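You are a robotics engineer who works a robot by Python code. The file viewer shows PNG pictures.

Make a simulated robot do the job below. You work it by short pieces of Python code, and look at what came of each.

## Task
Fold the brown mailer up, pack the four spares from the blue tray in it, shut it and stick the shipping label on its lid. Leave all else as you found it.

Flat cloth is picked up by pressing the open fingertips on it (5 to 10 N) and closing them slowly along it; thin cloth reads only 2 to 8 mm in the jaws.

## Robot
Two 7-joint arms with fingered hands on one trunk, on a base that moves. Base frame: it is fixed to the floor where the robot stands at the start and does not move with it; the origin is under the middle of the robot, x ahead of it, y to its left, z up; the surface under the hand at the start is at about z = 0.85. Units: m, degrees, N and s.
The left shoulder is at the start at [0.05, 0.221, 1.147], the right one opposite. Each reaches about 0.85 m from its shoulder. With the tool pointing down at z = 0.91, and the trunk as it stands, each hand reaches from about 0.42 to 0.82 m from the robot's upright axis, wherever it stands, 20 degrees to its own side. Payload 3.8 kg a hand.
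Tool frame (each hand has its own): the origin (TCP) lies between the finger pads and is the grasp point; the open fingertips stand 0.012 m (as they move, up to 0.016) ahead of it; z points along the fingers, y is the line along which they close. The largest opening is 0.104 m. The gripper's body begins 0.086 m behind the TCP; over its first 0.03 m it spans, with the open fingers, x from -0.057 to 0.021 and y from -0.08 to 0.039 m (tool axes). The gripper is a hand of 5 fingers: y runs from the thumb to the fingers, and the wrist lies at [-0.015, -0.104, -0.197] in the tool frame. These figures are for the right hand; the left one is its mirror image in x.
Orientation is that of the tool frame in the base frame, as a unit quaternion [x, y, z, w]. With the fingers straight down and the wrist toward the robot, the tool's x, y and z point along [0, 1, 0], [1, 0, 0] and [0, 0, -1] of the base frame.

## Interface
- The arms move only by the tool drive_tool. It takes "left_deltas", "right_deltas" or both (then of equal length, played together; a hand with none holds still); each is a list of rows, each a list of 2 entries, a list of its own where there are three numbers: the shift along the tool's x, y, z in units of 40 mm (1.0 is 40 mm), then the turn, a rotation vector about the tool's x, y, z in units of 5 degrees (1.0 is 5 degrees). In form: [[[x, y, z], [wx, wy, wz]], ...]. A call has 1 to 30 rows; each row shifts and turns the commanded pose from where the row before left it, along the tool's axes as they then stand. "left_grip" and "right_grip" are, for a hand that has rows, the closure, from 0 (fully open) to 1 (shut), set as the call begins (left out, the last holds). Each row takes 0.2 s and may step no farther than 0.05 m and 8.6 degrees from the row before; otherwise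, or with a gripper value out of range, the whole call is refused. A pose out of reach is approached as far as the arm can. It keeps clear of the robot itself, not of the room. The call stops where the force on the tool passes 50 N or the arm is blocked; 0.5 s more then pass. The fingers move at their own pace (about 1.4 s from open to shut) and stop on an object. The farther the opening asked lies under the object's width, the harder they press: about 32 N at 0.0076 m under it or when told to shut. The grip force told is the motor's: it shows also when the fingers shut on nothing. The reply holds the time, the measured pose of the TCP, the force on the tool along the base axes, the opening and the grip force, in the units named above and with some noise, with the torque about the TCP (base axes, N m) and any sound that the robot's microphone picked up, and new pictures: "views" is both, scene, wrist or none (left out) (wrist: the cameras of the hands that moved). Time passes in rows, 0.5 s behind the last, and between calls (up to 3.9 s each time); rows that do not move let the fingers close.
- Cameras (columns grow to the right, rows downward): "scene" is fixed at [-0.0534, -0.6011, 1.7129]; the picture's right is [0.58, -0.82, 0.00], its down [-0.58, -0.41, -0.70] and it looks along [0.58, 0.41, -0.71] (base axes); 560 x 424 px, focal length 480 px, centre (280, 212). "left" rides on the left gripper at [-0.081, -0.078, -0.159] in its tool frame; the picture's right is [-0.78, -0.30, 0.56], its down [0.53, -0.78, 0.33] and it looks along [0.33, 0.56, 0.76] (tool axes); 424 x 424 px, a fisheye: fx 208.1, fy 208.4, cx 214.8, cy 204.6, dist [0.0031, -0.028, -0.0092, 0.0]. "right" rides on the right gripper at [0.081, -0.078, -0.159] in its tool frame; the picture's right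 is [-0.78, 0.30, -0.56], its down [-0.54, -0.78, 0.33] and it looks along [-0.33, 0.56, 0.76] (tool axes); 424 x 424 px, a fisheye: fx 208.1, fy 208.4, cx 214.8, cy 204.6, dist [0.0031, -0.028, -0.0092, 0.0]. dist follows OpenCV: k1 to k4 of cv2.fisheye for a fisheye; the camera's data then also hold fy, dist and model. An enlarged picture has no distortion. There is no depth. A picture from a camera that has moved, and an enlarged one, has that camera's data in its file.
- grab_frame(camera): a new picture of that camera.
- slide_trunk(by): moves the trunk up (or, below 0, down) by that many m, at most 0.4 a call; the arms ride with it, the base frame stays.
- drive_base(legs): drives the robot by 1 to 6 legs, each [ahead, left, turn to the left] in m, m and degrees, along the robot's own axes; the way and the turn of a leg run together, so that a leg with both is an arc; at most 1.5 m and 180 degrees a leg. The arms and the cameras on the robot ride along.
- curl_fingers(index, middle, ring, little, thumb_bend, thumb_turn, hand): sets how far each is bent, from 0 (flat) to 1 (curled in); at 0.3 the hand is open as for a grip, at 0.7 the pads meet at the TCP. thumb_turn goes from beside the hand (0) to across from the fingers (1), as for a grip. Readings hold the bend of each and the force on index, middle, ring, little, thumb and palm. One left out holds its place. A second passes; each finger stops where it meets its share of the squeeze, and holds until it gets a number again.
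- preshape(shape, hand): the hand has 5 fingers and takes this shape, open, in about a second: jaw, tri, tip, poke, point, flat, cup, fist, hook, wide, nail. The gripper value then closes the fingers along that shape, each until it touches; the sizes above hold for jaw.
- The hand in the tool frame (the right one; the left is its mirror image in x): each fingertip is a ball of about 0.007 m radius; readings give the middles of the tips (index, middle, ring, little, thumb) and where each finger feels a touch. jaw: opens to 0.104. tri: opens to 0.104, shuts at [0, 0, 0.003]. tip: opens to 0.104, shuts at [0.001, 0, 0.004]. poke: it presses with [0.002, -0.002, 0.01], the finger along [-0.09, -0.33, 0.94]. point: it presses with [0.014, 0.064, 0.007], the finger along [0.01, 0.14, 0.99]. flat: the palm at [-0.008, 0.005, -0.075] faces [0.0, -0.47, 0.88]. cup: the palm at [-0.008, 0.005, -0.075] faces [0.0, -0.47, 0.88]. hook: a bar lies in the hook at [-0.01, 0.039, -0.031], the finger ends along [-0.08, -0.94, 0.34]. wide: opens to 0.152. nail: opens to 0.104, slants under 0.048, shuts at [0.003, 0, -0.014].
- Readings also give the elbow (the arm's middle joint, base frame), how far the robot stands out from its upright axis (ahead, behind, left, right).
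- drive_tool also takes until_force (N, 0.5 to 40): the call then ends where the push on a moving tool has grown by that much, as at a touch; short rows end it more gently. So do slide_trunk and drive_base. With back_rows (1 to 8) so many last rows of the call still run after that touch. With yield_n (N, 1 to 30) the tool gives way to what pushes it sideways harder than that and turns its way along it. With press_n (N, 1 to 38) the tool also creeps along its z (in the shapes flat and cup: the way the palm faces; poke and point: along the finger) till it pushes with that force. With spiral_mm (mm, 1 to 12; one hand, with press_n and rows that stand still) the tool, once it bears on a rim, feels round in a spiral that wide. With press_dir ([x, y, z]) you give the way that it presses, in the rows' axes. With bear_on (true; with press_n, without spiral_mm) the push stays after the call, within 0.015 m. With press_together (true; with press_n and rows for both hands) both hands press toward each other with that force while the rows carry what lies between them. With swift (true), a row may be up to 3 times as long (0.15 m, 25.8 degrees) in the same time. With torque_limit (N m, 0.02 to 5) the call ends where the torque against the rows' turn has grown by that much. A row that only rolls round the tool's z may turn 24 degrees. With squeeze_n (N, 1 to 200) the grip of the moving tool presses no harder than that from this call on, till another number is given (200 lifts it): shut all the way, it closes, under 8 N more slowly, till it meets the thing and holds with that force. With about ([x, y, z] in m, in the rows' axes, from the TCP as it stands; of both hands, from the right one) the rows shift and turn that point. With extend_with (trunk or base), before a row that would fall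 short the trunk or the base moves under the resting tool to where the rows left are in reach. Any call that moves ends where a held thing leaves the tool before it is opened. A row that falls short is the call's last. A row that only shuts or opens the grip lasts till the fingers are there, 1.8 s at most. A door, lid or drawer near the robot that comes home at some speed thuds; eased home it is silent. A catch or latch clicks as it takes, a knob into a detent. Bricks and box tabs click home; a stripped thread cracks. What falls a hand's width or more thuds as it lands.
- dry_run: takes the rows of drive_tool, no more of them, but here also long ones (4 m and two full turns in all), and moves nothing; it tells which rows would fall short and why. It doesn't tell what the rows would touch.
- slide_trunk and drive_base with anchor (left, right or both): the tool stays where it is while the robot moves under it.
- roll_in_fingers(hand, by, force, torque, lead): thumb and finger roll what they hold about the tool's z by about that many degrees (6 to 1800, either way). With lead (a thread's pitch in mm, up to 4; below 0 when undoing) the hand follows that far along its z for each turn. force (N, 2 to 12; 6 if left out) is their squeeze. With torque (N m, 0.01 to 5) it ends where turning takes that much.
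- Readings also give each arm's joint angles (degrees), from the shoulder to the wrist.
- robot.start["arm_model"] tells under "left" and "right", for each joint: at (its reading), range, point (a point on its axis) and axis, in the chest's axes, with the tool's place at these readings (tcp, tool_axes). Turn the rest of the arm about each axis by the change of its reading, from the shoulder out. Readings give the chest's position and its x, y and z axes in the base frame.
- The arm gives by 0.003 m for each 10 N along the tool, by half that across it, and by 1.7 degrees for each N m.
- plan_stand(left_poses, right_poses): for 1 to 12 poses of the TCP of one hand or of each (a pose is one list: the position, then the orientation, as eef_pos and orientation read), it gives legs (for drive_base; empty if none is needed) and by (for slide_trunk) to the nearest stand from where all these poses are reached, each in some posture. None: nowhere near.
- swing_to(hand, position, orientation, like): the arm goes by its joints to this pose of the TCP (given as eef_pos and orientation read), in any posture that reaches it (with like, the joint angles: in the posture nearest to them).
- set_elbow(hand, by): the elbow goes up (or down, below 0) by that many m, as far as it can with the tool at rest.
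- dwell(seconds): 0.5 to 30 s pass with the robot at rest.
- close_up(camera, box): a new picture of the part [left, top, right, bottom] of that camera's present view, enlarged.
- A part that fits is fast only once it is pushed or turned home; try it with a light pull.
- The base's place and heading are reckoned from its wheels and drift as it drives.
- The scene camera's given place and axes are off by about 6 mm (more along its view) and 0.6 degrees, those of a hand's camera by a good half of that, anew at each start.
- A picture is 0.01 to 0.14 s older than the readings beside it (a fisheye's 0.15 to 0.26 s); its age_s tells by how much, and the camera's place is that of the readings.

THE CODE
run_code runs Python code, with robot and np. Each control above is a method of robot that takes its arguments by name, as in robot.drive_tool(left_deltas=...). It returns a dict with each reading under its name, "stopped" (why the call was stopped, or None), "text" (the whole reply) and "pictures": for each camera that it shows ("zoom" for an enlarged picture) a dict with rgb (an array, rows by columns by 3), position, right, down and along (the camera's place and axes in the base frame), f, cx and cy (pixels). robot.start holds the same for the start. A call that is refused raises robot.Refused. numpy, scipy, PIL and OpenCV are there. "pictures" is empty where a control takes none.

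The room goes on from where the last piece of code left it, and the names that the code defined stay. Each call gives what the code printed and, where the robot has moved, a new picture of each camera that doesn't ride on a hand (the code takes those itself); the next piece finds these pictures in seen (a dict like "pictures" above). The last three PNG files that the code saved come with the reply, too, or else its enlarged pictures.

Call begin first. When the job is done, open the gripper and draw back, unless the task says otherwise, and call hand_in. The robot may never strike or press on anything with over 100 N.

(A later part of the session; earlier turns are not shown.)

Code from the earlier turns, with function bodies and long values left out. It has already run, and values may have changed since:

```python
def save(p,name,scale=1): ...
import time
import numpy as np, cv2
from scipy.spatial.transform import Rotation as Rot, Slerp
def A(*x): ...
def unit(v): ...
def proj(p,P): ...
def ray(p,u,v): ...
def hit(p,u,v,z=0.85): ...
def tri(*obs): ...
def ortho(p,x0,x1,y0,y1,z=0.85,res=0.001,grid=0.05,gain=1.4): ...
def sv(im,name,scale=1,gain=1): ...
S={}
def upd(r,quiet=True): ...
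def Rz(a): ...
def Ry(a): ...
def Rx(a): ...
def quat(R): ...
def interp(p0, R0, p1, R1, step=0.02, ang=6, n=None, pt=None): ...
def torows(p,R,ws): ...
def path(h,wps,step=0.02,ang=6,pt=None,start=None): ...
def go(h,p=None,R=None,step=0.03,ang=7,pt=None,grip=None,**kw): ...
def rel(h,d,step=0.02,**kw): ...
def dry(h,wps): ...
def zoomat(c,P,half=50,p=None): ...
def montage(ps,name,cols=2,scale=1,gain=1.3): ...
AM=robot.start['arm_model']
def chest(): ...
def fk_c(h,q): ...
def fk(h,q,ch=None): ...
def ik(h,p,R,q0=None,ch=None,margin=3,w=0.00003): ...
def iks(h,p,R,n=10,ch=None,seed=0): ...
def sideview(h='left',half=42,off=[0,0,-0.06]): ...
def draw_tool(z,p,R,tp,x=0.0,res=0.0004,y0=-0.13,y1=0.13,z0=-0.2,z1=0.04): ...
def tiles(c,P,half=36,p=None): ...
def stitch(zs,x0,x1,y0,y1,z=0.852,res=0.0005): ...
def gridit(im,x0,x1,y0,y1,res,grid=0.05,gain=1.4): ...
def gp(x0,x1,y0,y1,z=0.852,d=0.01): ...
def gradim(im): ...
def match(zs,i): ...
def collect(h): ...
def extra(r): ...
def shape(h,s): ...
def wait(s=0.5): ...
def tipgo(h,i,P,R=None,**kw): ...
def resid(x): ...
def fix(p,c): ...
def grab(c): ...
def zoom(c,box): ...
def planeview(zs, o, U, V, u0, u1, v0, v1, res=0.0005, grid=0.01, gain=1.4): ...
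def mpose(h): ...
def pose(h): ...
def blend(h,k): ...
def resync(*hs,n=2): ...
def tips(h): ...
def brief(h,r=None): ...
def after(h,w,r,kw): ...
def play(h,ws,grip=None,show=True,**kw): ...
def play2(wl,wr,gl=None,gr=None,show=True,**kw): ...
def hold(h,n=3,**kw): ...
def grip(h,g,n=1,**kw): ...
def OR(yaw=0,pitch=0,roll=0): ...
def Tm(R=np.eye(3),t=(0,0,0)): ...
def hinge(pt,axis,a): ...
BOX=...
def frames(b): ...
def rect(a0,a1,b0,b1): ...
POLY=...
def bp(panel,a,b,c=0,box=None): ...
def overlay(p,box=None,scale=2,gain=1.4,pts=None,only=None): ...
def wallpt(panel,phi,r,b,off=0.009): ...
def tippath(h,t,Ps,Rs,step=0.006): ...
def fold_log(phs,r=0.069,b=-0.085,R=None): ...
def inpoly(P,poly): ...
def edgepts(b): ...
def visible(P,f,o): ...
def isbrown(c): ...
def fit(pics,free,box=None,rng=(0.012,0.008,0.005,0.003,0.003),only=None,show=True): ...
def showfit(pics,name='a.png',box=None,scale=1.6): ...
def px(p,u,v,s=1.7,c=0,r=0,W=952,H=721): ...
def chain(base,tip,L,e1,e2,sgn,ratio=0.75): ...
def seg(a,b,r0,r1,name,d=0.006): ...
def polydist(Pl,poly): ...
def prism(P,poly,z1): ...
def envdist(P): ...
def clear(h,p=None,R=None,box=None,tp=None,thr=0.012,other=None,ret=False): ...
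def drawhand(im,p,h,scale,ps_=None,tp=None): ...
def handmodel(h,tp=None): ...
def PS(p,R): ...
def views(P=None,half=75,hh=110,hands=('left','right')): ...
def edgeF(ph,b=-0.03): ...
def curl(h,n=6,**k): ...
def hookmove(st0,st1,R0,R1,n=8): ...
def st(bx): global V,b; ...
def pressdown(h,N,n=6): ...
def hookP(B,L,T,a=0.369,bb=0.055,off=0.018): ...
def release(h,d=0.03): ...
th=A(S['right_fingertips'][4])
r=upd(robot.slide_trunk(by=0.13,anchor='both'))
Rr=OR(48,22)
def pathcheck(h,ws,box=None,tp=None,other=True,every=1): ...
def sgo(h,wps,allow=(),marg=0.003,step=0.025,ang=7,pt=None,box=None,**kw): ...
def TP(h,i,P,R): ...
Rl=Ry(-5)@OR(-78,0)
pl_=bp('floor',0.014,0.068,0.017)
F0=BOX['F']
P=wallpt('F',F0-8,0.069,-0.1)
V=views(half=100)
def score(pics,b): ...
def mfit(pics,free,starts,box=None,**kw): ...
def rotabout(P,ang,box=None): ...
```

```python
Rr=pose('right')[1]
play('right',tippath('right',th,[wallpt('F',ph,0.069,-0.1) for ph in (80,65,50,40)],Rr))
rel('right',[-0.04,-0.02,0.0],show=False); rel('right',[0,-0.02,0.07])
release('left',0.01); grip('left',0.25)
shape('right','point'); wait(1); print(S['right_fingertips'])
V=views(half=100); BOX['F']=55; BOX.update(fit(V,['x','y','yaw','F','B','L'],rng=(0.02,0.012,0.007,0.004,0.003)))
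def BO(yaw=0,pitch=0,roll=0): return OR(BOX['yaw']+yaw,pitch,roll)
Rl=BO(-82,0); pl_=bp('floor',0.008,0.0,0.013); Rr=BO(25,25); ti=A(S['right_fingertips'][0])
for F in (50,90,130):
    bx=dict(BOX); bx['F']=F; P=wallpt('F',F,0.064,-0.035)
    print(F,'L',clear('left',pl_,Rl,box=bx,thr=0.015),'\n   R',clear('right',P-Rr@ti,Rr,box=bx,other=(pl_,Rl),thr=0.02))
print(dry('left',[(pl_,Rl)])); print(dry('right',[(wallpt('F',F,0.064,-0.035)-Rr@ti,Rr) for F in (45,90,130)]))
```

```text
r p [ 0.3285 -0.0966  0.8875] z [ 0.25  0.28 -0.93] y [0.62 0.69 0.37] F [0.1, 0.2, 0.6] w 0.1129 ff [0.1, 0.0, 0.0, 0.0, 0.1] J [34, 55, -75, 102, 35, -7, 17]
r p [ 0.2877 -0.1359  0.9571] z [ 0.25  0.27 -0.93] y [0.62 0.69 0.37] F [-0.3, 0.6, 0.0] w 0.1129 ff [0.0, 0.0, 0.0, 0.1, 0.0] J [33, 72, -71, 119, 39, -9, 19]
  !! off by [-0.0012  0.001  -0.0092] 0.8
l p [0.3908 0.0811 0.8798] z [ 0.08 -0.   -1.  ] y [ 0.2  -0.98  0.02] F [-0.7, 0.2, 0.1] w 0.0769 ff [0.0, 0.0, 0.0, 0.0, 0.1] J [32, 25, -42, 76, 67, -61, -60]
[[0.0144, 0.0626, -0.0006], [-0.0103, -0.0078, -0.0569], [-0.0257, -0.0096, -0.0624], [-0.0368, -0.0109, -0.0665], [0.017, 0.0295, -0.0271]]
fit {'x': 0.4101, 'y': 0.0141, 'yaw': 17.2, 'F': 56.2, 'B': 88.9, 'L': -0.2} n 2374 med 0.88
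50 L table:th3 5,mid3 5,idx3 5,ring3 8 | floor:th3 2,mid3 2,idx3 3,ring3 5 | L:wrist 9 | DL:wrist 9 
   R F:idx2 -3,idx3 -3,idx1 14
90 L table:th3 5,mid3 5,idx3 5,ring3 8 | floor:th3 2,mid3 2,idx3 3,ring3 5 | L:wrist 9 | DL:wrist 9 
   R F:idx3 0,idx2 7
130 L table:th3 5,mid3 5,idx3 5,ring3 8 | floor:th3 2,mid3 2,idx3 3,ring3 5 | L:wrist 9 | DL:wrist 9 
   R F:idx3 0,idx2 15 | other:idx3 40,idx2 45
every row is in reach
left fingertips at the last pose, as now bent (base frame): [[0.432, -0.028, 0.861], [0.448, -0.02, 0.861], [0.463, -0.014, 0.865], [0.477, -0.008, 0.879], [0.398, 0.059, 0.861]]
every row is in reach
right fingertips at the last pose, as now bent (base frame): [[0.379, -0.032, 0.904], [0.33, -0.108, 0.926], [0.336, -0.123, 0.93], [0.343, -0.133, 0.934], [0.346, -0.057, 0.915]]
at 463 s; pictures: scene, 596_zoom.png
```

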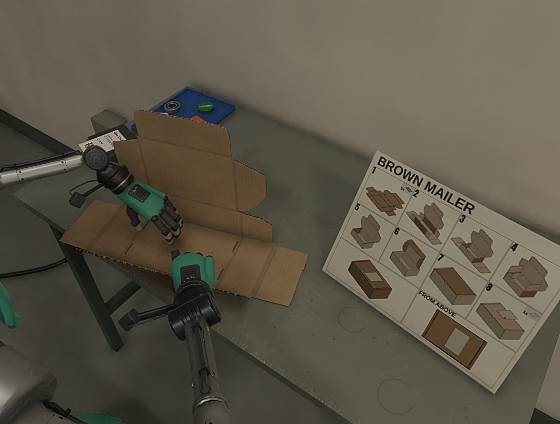

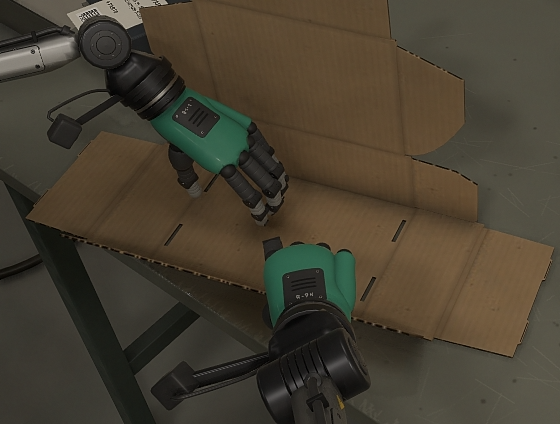

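```python
Rl=BO(-80,0); pl_=bp('floor',0.006,0.0,0.016)
sgo('left',[(pl_+A(0,0,0.015),Rl),(pl_,Rl)],marg=0.001); pressdown('left',18)
def arcF(phs,r=0.064,b=-0.035): return tippath('right',ti,[wallpt('F',p_,r,b) for p_ in phs],Rr)
P=wallpt('F',38,0.064,-0.035)
sgo('right',[TP('right',0,P+A(-0.03,-0.01,0.06),Rr),TP('right',0,P+A(-0.02,-0.005,0),Rr),TP('right',0,P,Rr)],step=0.015,marg=0.0)
play('right',arcF(np.arange(45,126,10))); brief('left')
V=views(half=100); BOX.update(mfit(V,['x','y','yaw','F','B','L'],[dict(F=120),dict(F=110)])); showfit(V)
```

```text
l p [0.4164 0.0149 0.8679] z [-0. -0. -1.] y [ 0.45 -0.89  0.  ] F [0.0, -0.5, 0.8] w 0.0769 ff [0.0, 0.1, 0.0, 0.0, 0.0] J [36, 14, -44, 66, 56, -56, -40]
l p [0.4174 0.0147 0.8645] z [ 0.01 -0.01 -1.  ] y [ 0.46 -0.89  0.01] F [-0.9, 2.3, 19.4] w 0.0766 ff [0.1, 10.4, 0.1, 0.0, 9.1] J [36, 13, -44, 64, 56, -54, -41]
r p [ 0.2601 -0.1059  0.8572] z [ 0.31  0.28 -0.91] y [0.67 0.61 0.42] F [0.6, 0.2, -0.3] w 0.0959 ff [0.0, 0.0, 0.1, 0.1, 0.0] J [-2, 52, -46, 108, 4, -7, 31]
r p [ 0.3393 -0.0824  0.8831] z [ 0.32  0.29 -0.9 ] y [0.67 0.61 0.43] F [-3.5, -2.2, 1.1] w 0.0 ff [5.8, 0.0, 0.0, 0.0, 0.1] J [21, 49, -61, 100, 16, -10, 29]
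l p [0.4177 0.0136 0.8638] z [ 0. -0. -1.] y [ 0.46 -0.89  0.  ] F [0.0, -0.4, 17.9] w 0.0758 ff [3.0, 4.0, 0.0, 0.0, 10.6] J [36, 13, -44, 64, 55, -54, -40]
mfit {'x': 0.4092, 'y': 0.0142, 'yaw': 17.2, 'F': 125.3, 'B': 88.4, 'L': 0.1} [387, 387]
at 473 s; pictures: scene, a.png
```

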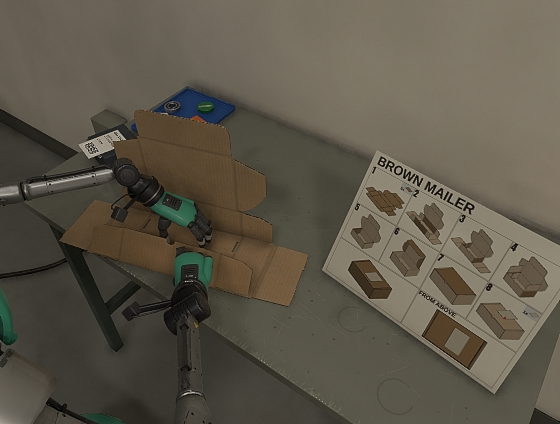

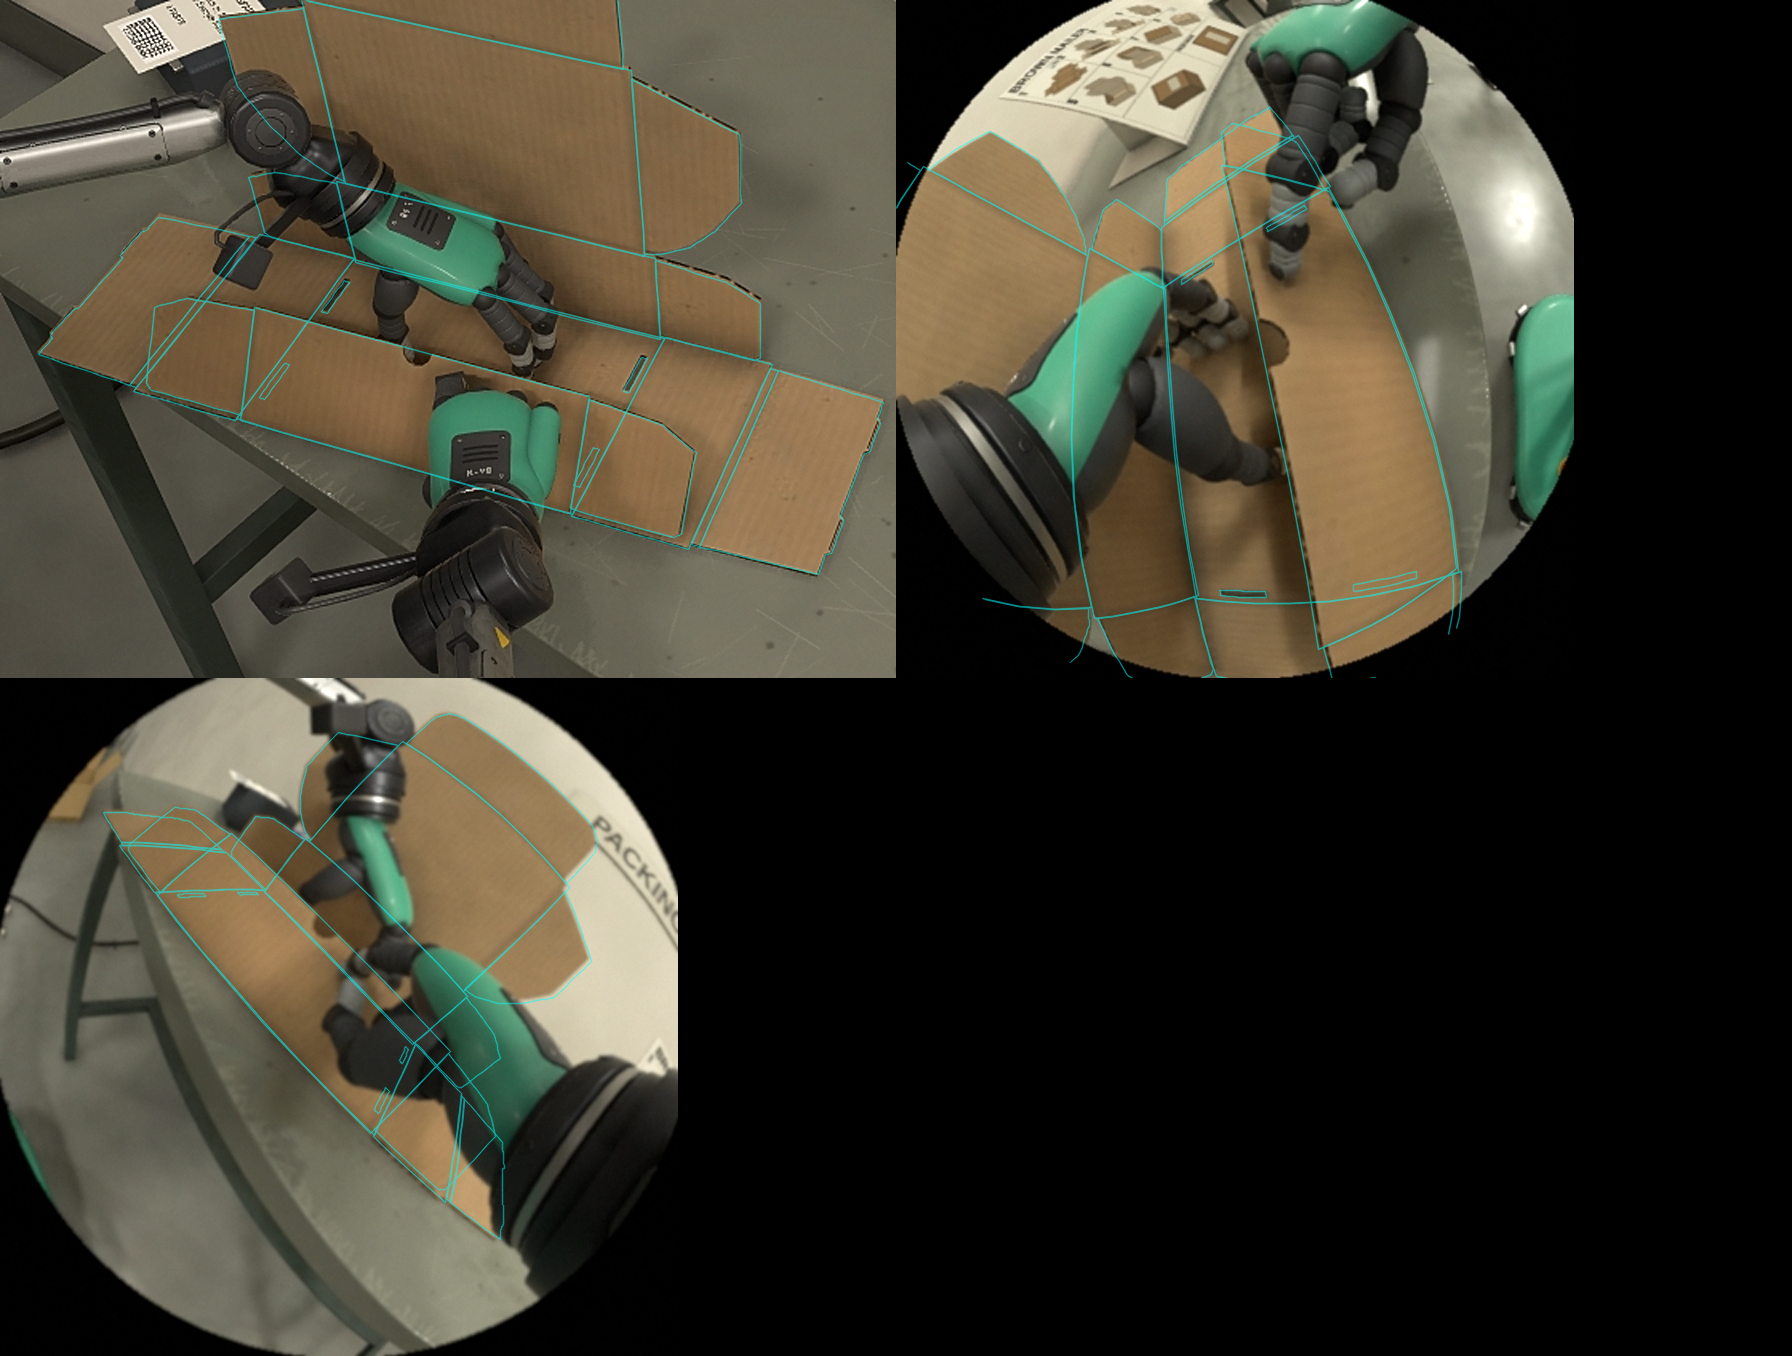

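```python
play('right',arcF(np.arange(120,69,-10)))
rel('right',[-0.03,-0.03,0.03])
V=views(half=100); BOX.update(mfit(V,['x','y','yaw','F','B','L'],[dict(F=92),dict(F=85)])); showfit(V)
```

```text
r p [ 0.2834 -0.1002  0.8797] z [ 0.31  0.28 -0.91] y [0.67 0.61 0.42] F [0.3, -0.4, -0.8] w 0.0 ff [0.0, 0.0, 0.0, 0.0, 0.0] J [5, 53, -50, 109, 9, -10, 31]
r p [ 0.2529 -0.1292  0.9111] z [ 0.31  0.28 -0.91] y [0.67 0.61 0.42] F [-0.9, 0.3, -0.2] w 0.0 ff [0.0, 0.0, 0.0, 0.1, 0.0] J [-6, 62, -40, 119, 8, -9, 34]
mfit {'x': 0.4098, 'y': 0.0137, 'yaw': 17.3, 'F': 84.2, 'B': 89.0, 'L': -0.4} [399, 401]
at 477 s; pictures: scene, a.png
```

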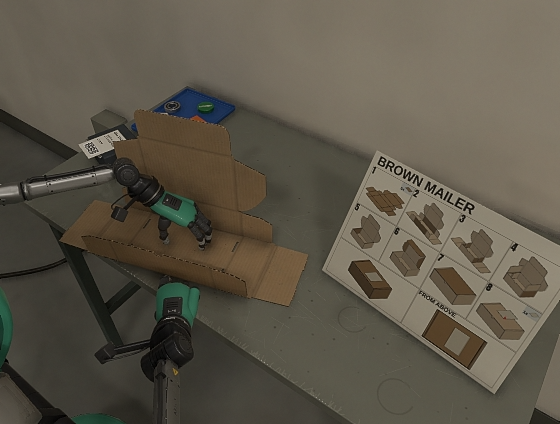

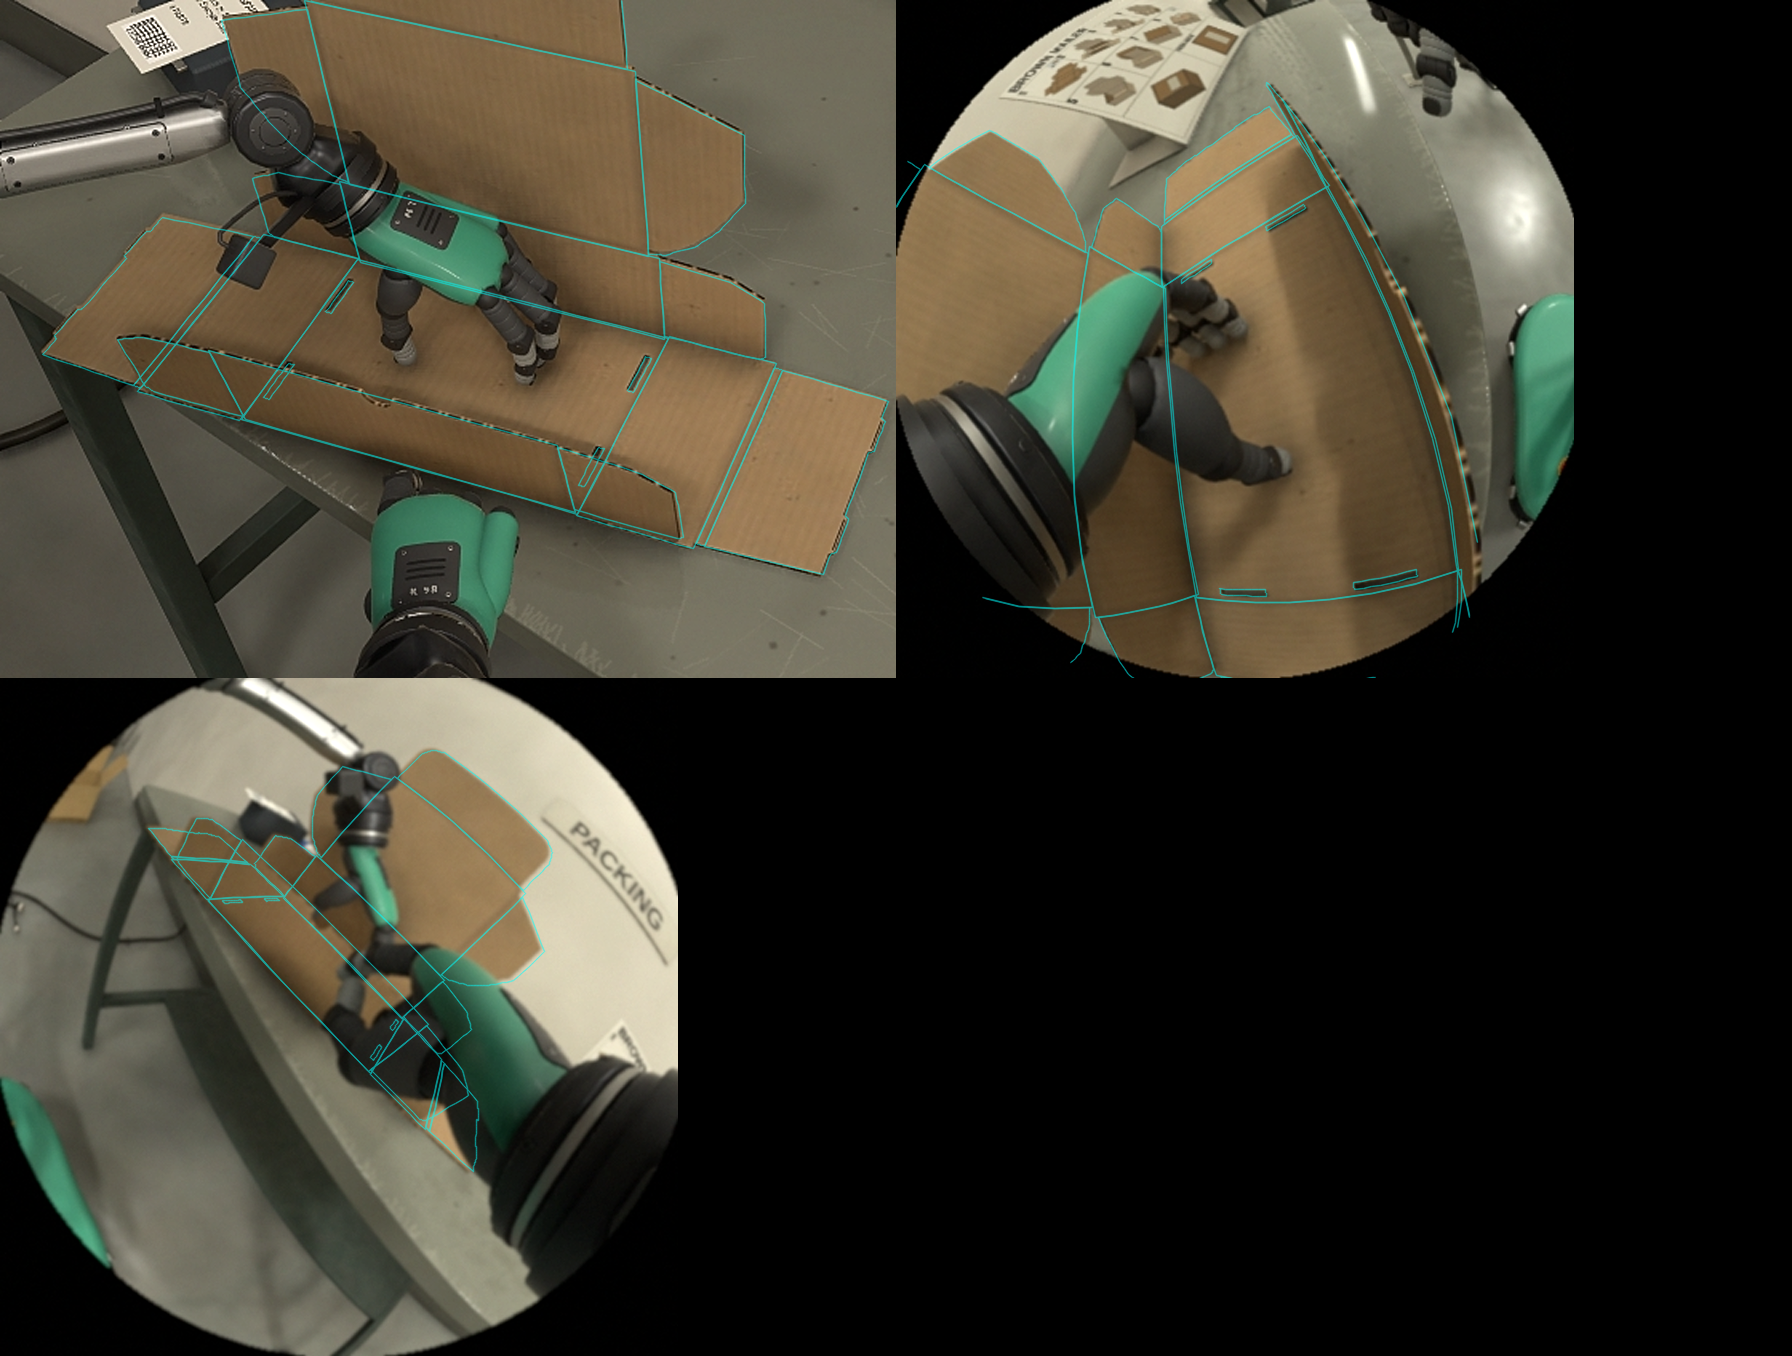

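```python
bx=dict(BOX); bx['F']=136; print(clear('left',*mpose('left'),box=bx))
sgo('right',[TP('right',0,wallpt('F',72,0.064,-0.035),Rr)],step=0.015)
play('right',arcF(list(np.arange(80,131,10))+[135])); hold('right',4)
play('right',arcF(np.arange(130,74,-10)))
rel('right',[-0.03,-0.03,0.03])
V=views(half=100); BOX.update(mfit(V,['x','y','yaw','F','B','L'],[dict(F=92),dict(F=85)]))
```

```text
table:th3 2,idx3 4,mid3 4,ring3 6 | floor:th3 0,idx3 1,mid3 2,ring3 4 | F:th1 8,th2 9
r p [ 0.2834 -0.0991  0.8809] z [ 0.31  0.28 -0.91] y [0.67 0.61 0.42] F [0.7, -0.2, 0.5] w 0.0 ff [0.1, 0.0, 0.0, 0.0, 0.0] J [5, 53, -50, 110, 9, -10, 30]
r p [ 0.3481 -0.0817  0.877 ] z [ 0.32  0.29 -0.9 ] y [0.66 0.61 0.43] F [-5.5, -2.7, 1.2] w 0.0 ff [7.4, 0.0, 0.1, 0.0, 0.0] J [23, 47, -62, 97, 18, -9, 28]
r p [ 0.3479 -0.0816  0.8765] z [ 0.32  0.29 -0.9 ] y [0.66 0.61 0.43] F [-4.8, -0.1, 2.6] w 0.0959 ff [6.8, 0.0, 0.0, 0.1, 0.1] J [23, 47, -62, 97, 18, -9, 28]
r p [ 0.2941 -0.099   0.8864] z [ 0.31  0.28 -0.91] y [0.67 0.61 0.42] F [-1.2, -0.4, -0.1] w 0.0 ff [0.0, 0.1, 0.0, 0.0, 0.0] J [8, 53, -51, 109, 12, -11, 30]
r p [ 0.2637 -0.1271  0.914 ] z [ 0.32  0.28 -0.9 ] y [0.67 0.61 0.43] F [-0.4, -0.6, 0.5] w 0.0 ff [0.0, 0.0, 0.0, 0.0, 0.0] J [-2, 62, -43, 118, 10, -10, 33]
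mfit {'x': 0.4088, 'y': 0.0136, 'yaw': 17.2, 'F': 98.2, 'B': 88.1, 'L': 0.6} [403, 403]
at 486 s; pictures: scene, 621_zoom.png
```

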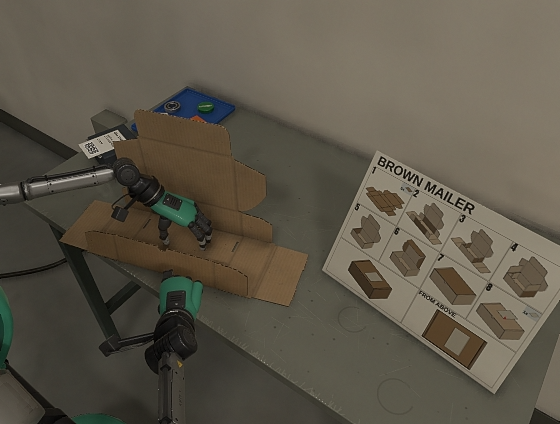

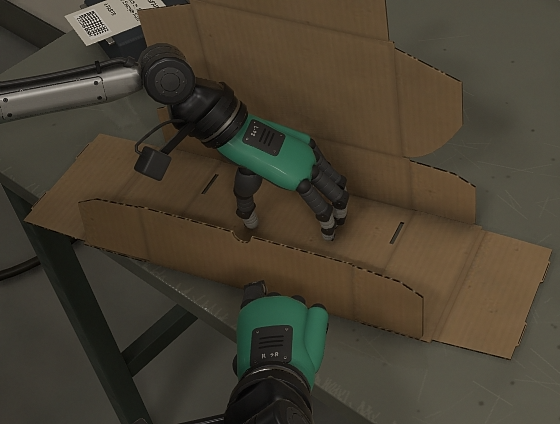

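```python
_hm=handmodel; _HC={}
def handmodel(h,tp=None):
    t=A(S[h+'_fingertips'] if tp is None else tp); k=(h,np.round(t,4).tobytes())
    if k not in _HC: _HC[k]=_hm(h,t)
    return _HC[k]
def mirror(tp): t=A(tp).copy(); t[:,0]*=-1; return t
def dists(P,box):
    D=envdist(P); f=frames(box)
    for n,pl in POLY:
        if n=='floor' and abs(pl[0][1])<0.121: continue
        Ti=np.linalg.inv(f[n]); Pl=P@Ti[:3,:3].T+Ti[:3,3]; D[n]=np.hypot(polydist(Pl,pl),Pl[:,2]+0.001)-0.001
    return D
def plan(h,tp,t,steps,cands,pref=None,other=None,want=0.012,maxturn=22,verbose=True):
    # steps: list of (point, box, {panel: [parts allowed to touch]})
    Pt,r,nm=handmodel(h,tp); sel=np.arange(len(r))[::1]; nm=np.array(nm); Rs=np.array([c[1] for c in cands]); C=[]; info=[]
    c,Cc=chest(); sh=c+Cc@A(AM[h]['point'][1]); wr=A(-0.015 if h=='right' else 0.015,-0.104,-0.197)
    L=np.einsum('kij,nj->kni',Rs,Pt-A(t))
    if other is not None:
        o='left' if h=='right' else 'right'; Qt,ro,_=handmodel(o,other[2] if len(other)>2 else None); Q=(A(other[0])+Qt@other[1].T)[::2]; ro=ro[::2]
    for P,bx,al in steps:
        W=(L+A(P)).reshape(-1,3); D=dists(W,bx)
        if other is not None:
            from scipy.spatial.distance import cdist
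            D['other']=(cdist(W,Q)-ro).min(1)
        cost=np.zeros(len(Rs)); worst={}
        for n,d in D.items():
            d=d.reshape(len(Rs),-1)-r
            if n in al: d=np.where(np.isin(nm,al[n])[None],np.where(d<-0.003,d+0.003+want*0.5,1),d)
            w=want*(2.5 if n in('card','disp','other','tray') else 1); m=d.min(1); worst[n]=(m,d.argmin(1))
            cost+=(np.maximum(w-m,0)/0.004)**2*(1 if w==want else 0.4)
        dw=np.linalg.norm(A(P)+Rs@(wr-A(t))-sh,axis=1); cost+=(np.maximum(dw-0.595,0)/0.004)**2+(np.maximum(0.25-dw,0)/0.004)**2
        if pref is not None: cost+=np.array([pref(cc[0]) for cc in cands])
        C.append(cost); info.append(worst)
    q=Rot.from_matrix(Rs).as_quat(); ang=np.degrees(2*np.arccos(np.clip(np.abs(q@q.T),0,1))); T=(ang/25)**2*0.5+1e3*(ang>maxturn)
    acc=C[0].copy(); bk=[]
    for c_ in C[1:]:
        M=acc[:,None]+T; bk.append(M.argmin(0)); acc=M.min(0)+c_
    j=[acc.argmin()]
    for b_ in bk[::-1]: j.append(b_[j[-1]])
    j=j[::-1]
    if verbose:
        for k,i in enumerate(j): print(k,cands[i][0],round(C[k][i],1),{n:(int(round(m[i]*1000)),str(nm[a[i]])) for n,(m,a) in info[k].items() if m[i]<want*(2.5 if n in('card','disp','other','tray') else 1)})
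    return [(A(s[0])-Rs[i]@A(t),Rs[i]) for s,i in zip(steps,j)]
def earsteps(e,angs,r=0.058,hh=0.03,box=None,pre=True):
    box=BOX if box is None else box; s=1 if e[1]=='L' else -1; sa=1 if e[0]=='B' else -1; out=[]
    for k,a_ in enumerate(angs):
        bx=dict(box); bx[e]=a_; P=bp(e,sa*(0.0805+hh),s*(0.1225+r),-0.009,bx)
        if a_<box[e]: bx[e]=box[e]
        out.append((P,bx,{e:['idx3','idx2']}))
    return out
def grid(yaws,pitches,rolls=(0,),box=None):
    y0=(BOX if box is None else box)['yaw']; return [((y,p,r),OR(y0+y,p,r)) for y in yaws for p in pitches for r in rolls]
TPr=A(S['right_fingertips']); t=TPr[0]; angs=[-12,0,20,40,60,80,100,115,130]
t0=time.time(); bx=dict(BOX); bx['F']=92
print('FR'); W=plan('right',TPr,t,earsteps('FR',angs,box=bx),grid(range(0,121,15),(0,10,20,30)),other=pose('left'),pref=lambda c:((c[1]-20)/20)**2)
print('BL'); W=plan('left',mirror(TPr),mirror(TPr)[0],earsteps('BL',angs,box=bx),grid(range(-135,-29,15),(0,10,20,30),(-15,0,15)),pref=lambda c:((c[1]-20)/20)**2+(c[2]/20)**2)
bx['BL']=93
print('FL'); W=plan('left',mirror(TPr),mirror(TPr)[0],earsteps('FL',angs,box=bx),grid(range(-120,1,15),(0,10,20,30),(-15,0,15)),pref=lambda c:((c[1]-20)/20)**2+(c[2]/20)**2)
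print(time.time()-t0)
```

```text
FR
0 (45, 20, 0) 0.0 {}
1 (45, 20, 0) 0.0 {}
2 (45, 20, 0) 0.0 {}
3 (45, 20, 0) 0.0 {}
4 (45, 20, 0) 0.0 {}
5 (45, 20, 0) 0.0 {}
6 (45, 20, 0) 0.0 {}
7 (60, 20, 0) 0.0 {}
8 (60, 20, 0) 0.2 {'FR': (10, 'th3')}
BL
0 (-75, 20, 0) 1.0 {'BL': (8, 'idx1')}
1 (-60, 30, -15) 3.8 {'BL': (6, 'idx2')}
2 (-75, 30, 0) 0.3 {'BL': (12, 'idx1')}
3 (-75, 20, 0) 0.0 {}
4 (-75, 20, 0) 0.0 {}
5 (-75, 20, 0) 0.0 {}
6 (-75, 20, 0) 0.0 {}
7 (-75, 20, 0) 0.0 {}
8 (-75, 20, 0) 0.0 {}
FL
0 (-60, 20, 0) 0.0 {}
1 (-60, 20, 0) 0.0 {}
2 (-60, 20, 0) 0.0 {}
3 (-60, 20, 0) 0.0 {}
4 (-60, 20, 0) 0.0 {}
5 (-60, 20, 0) 0.0 {}
6 (-60, 20, 0) 0.0 {}
7 (-60, 20, 0) 0.0 {}
8 (-60, 20, 0) 0.2 {'FL': (10, 'th3')}
5.072202444076538
at 486 s; pictures: none, as the robot has not moved
```

```python
def densify(h,W,t,step=0.008):
    return path(h,W,step=step,ang=5,pt=t)
def fold_ear(h,e,W,amax,r=0.058,hh=0.03,box=None,a0=0,back=80):
    # W: orientation plan at angs
    t=A(S[h+'_fingertips'][0]); sl=Slerp(angs,Rot.from_matrix([w[1] for w in W]))
    def ws(aa): 
        return [(s[0]-R@t,R) for s,R in zip(earsteps(e,aa,r,hh,box),sl(np.clip(aa,angs[0],angs[-1])).as_matrix())]
    up=list(np.arange(a0,amax,8))+[amax]; dn=list(np.arange(amax-8,back-1,-8))
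    play(h,densify(h,ws(up),t)); return ws(dn)
bx=dict(BOX); bx['F']=95
W=plan('right',TPr,t,earsteps('FR',angs,box=bx),grid(range(0,121,15),(0,10,20,30)),other=pose('left'),pref=lambda c:((c[1]-20)/20)**2,verbose=False)
sgo('right',[(W[0][0]+A(-0.03,0,0.03),W[0][1]),W[0]],step=0.02)
ret=fold_ear('right','FR',W,127,box=bx)
V=views(half=100); b=mfit(V,['x','y','yaw','F','B','FR'],[dict(F=92,FR=125),dict(F=86,FR=120)]); showfit(V,box=b)
play('right',densify('right',ret,t))
V=views(half=100); BOX.update(mfit(V,['x','y','yaw','F','B','FR'],[dict(F=92,FR=90),dict(F=86,FR=82),dict(F=90,FR=98)])); showfit(V,'b.png')
```

```text
r p [ 0.3513 -0.2437  0.8609] z [ 0.16  0.31 -0.94] y [0.44 0.83 0.34] F [0.0, -0.9, 0.2] w 0.0 ff [0.1, 0.0, 0.0, 0.0, 0.0] J [64, 58, -112, 75, 5, 34, 55]
r p [ 0.4088 -0.1441  0.8606] z [ 0.1   0.34 -0.94] y [0.25 0.9  0.35] F [-0.1, -1.9, 2.2] w 0.0 ff [2.7, 0.0, 0.1, 0.0, 0.0] J [67, 36, -114, 54, 0, 43, 62]
mfit {'x': 0.3986, 'y': 0.0288, 'yaw': 15.7, 'F': 95.9, 'B': 80.1, 'FR': 105.4} [166, 166]
r p [ 0.4127 -0.1801  0.8585] z [ 0.16  0.3  -0.94] y [0.44 0.83 0.34] F [-1.3, -1.1, 1.5] w 0.0958 ff [2.5, 0.1, 0.0, 0.1, 0.0] J [65, 43, -111, 63, 3, 32, 62]
mfit {'x': 0.4031, 'y': 0.0267, 'yaw': 17.7, 'F': 98.7, 'B': 82.1, 'FR': 82.1} [144, 138, 144]
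at 499 s; pictures: scene, a.png, b.png
```

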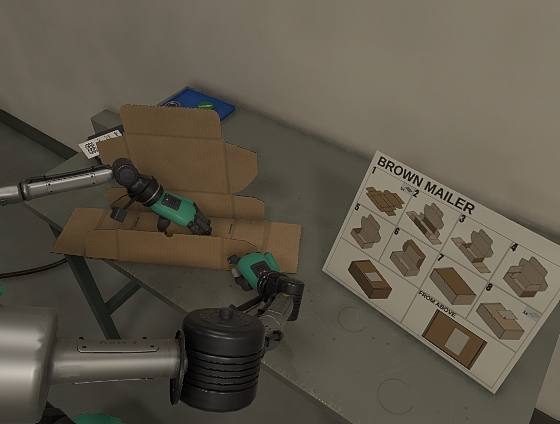

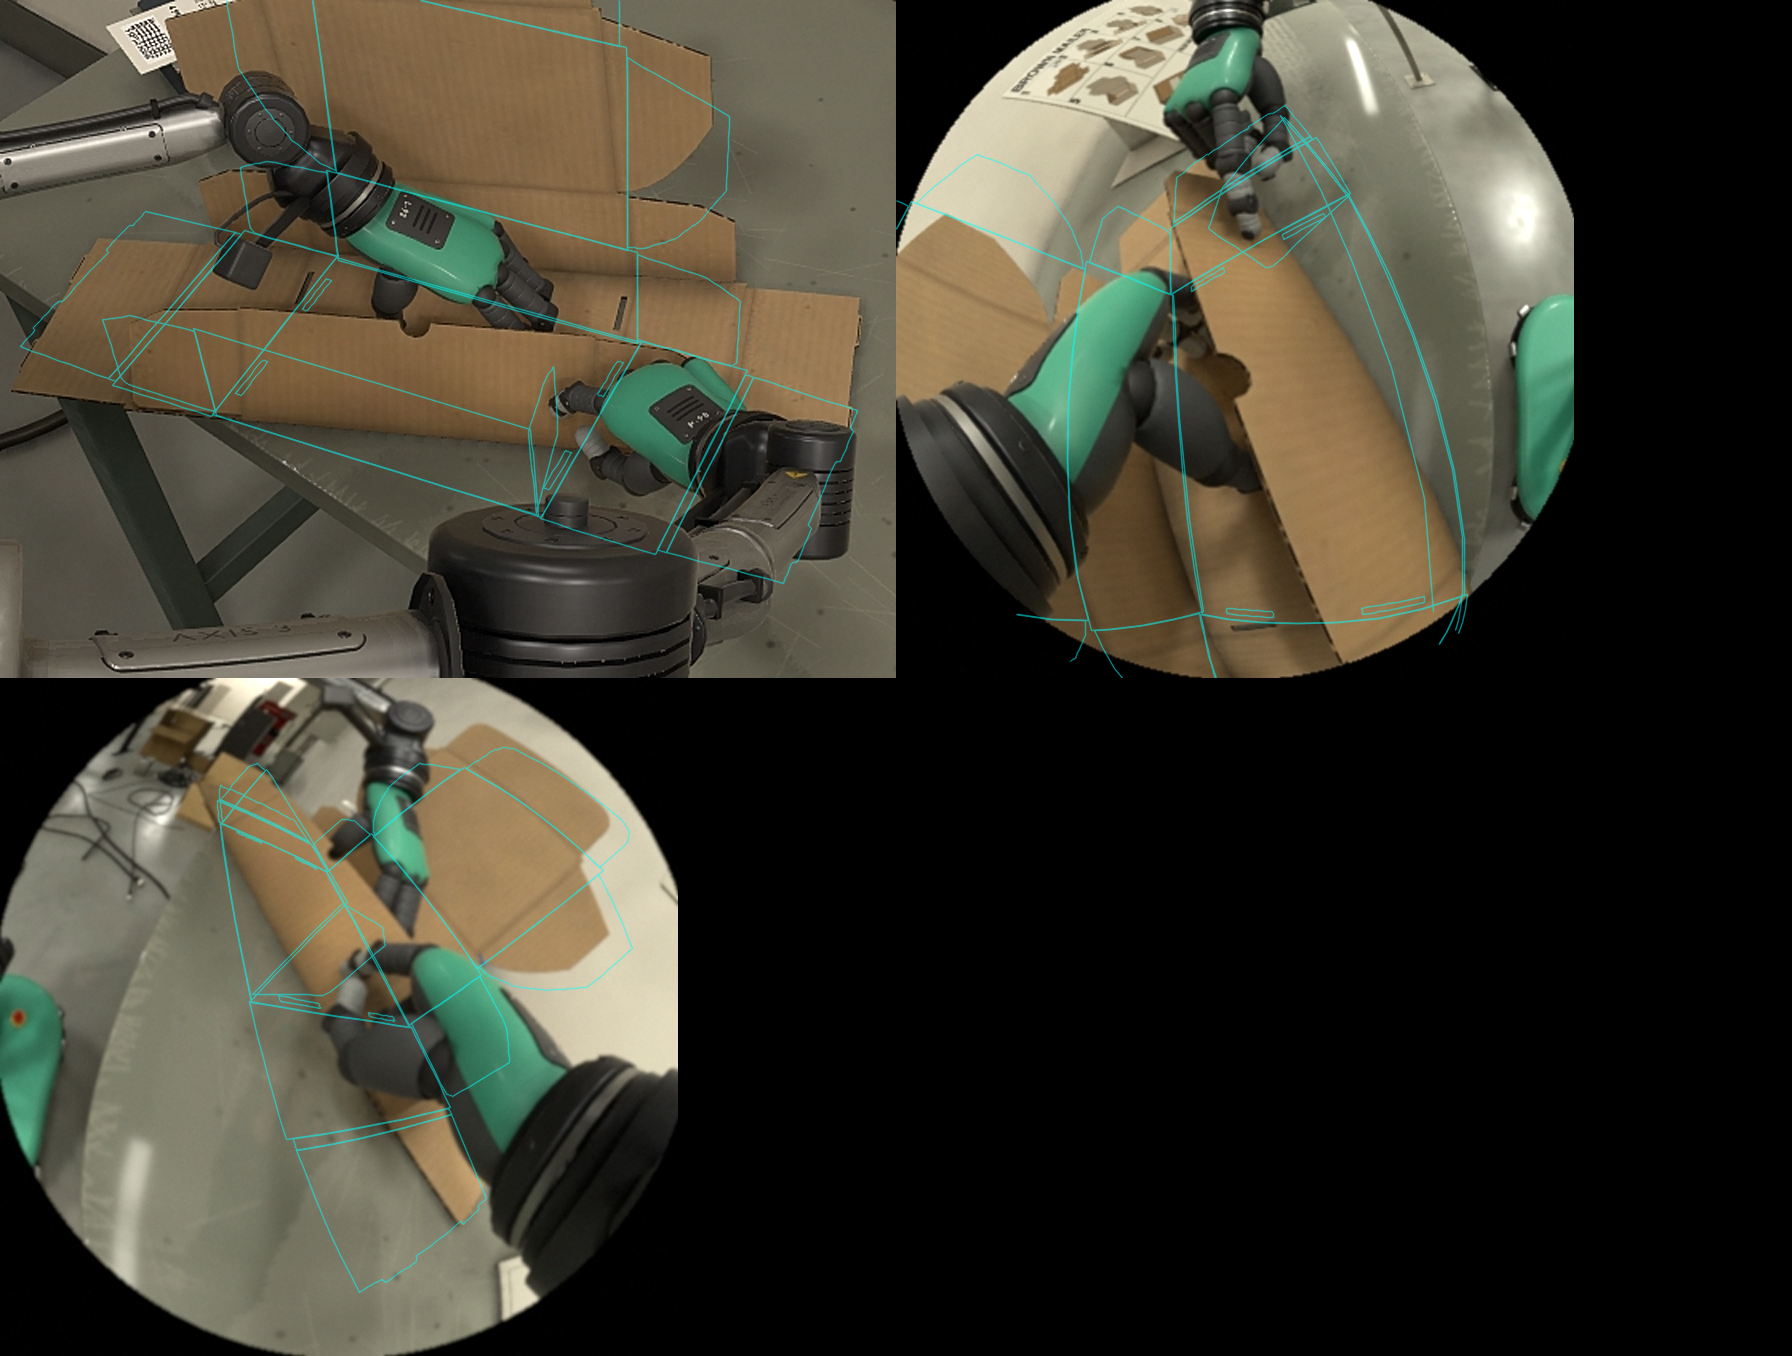

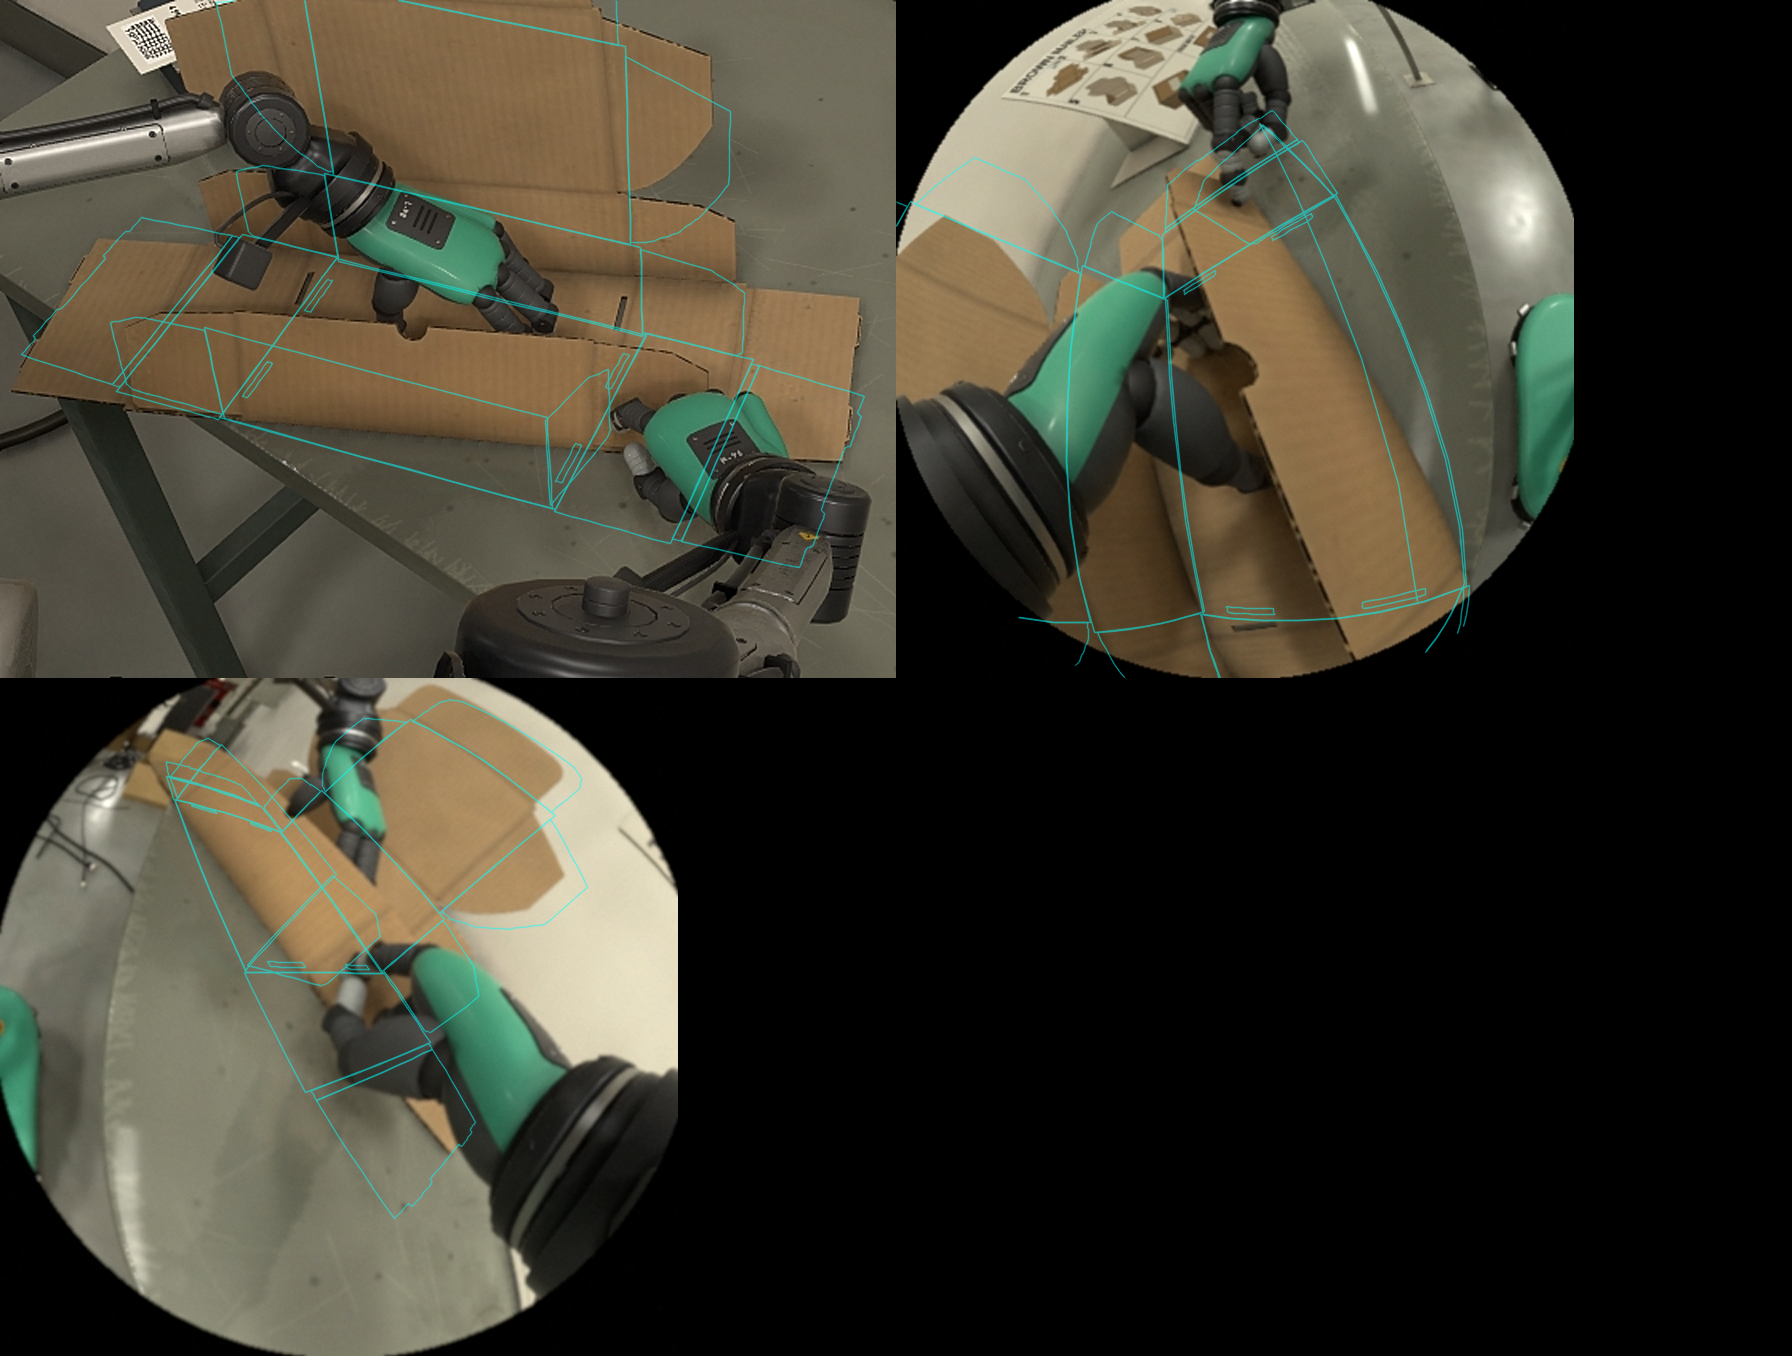

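```python
rel('right',[-0.03,-0.02,0.005],step=0.008); rel('right',[-0.03,-0.02,0.05])
V=views(half=110)
BOX.update(x=0.42,y=0.02,yaw=29,F=100,B=88,FR=0)
BOX.update(mfit(V,['x','y','yaw','F','B','FR','L'],[dict(x=x_,y=y_,yaw=yw) for x_,y_,yw in [(0.42,0.02,29),(0.425,0.03,31),(0.415,0.02,27),(0.43,0.02,30)]])); showfit(V)
```

```text
r p [ 0.3829 -0.2001  0.8605] z [ 0.16  0.3  -0.94] y [0.44 0.83 0.34] F [-0.1, -0.5, -0.6] w 0.0 ff [0.0, 0.1, 0.1, 0.0, 0.0] J [65, 50, -111, 71, 3, 30, 60]
r p [ 0.354  -0.2216  0.9131] z [ 0.16  0.3  -0.94] y [0.44 0.83 0.34] F [0.8, -0.2, -0.1] w 0.0 ff [0.1, 0.1, 0.0, 0.1, 0.0] J [74, 62, -115, 87, -3, 28, 65]
mfit {'x': 0.426, 'y': 0.0398, 'yaw': 29.7, 'F': 98.7, 'B': 86.8, 'FR': 0.9, 'L': 1.3} [381, 380, 370, 382]
at 502 s; pictures: scene, a.png
```

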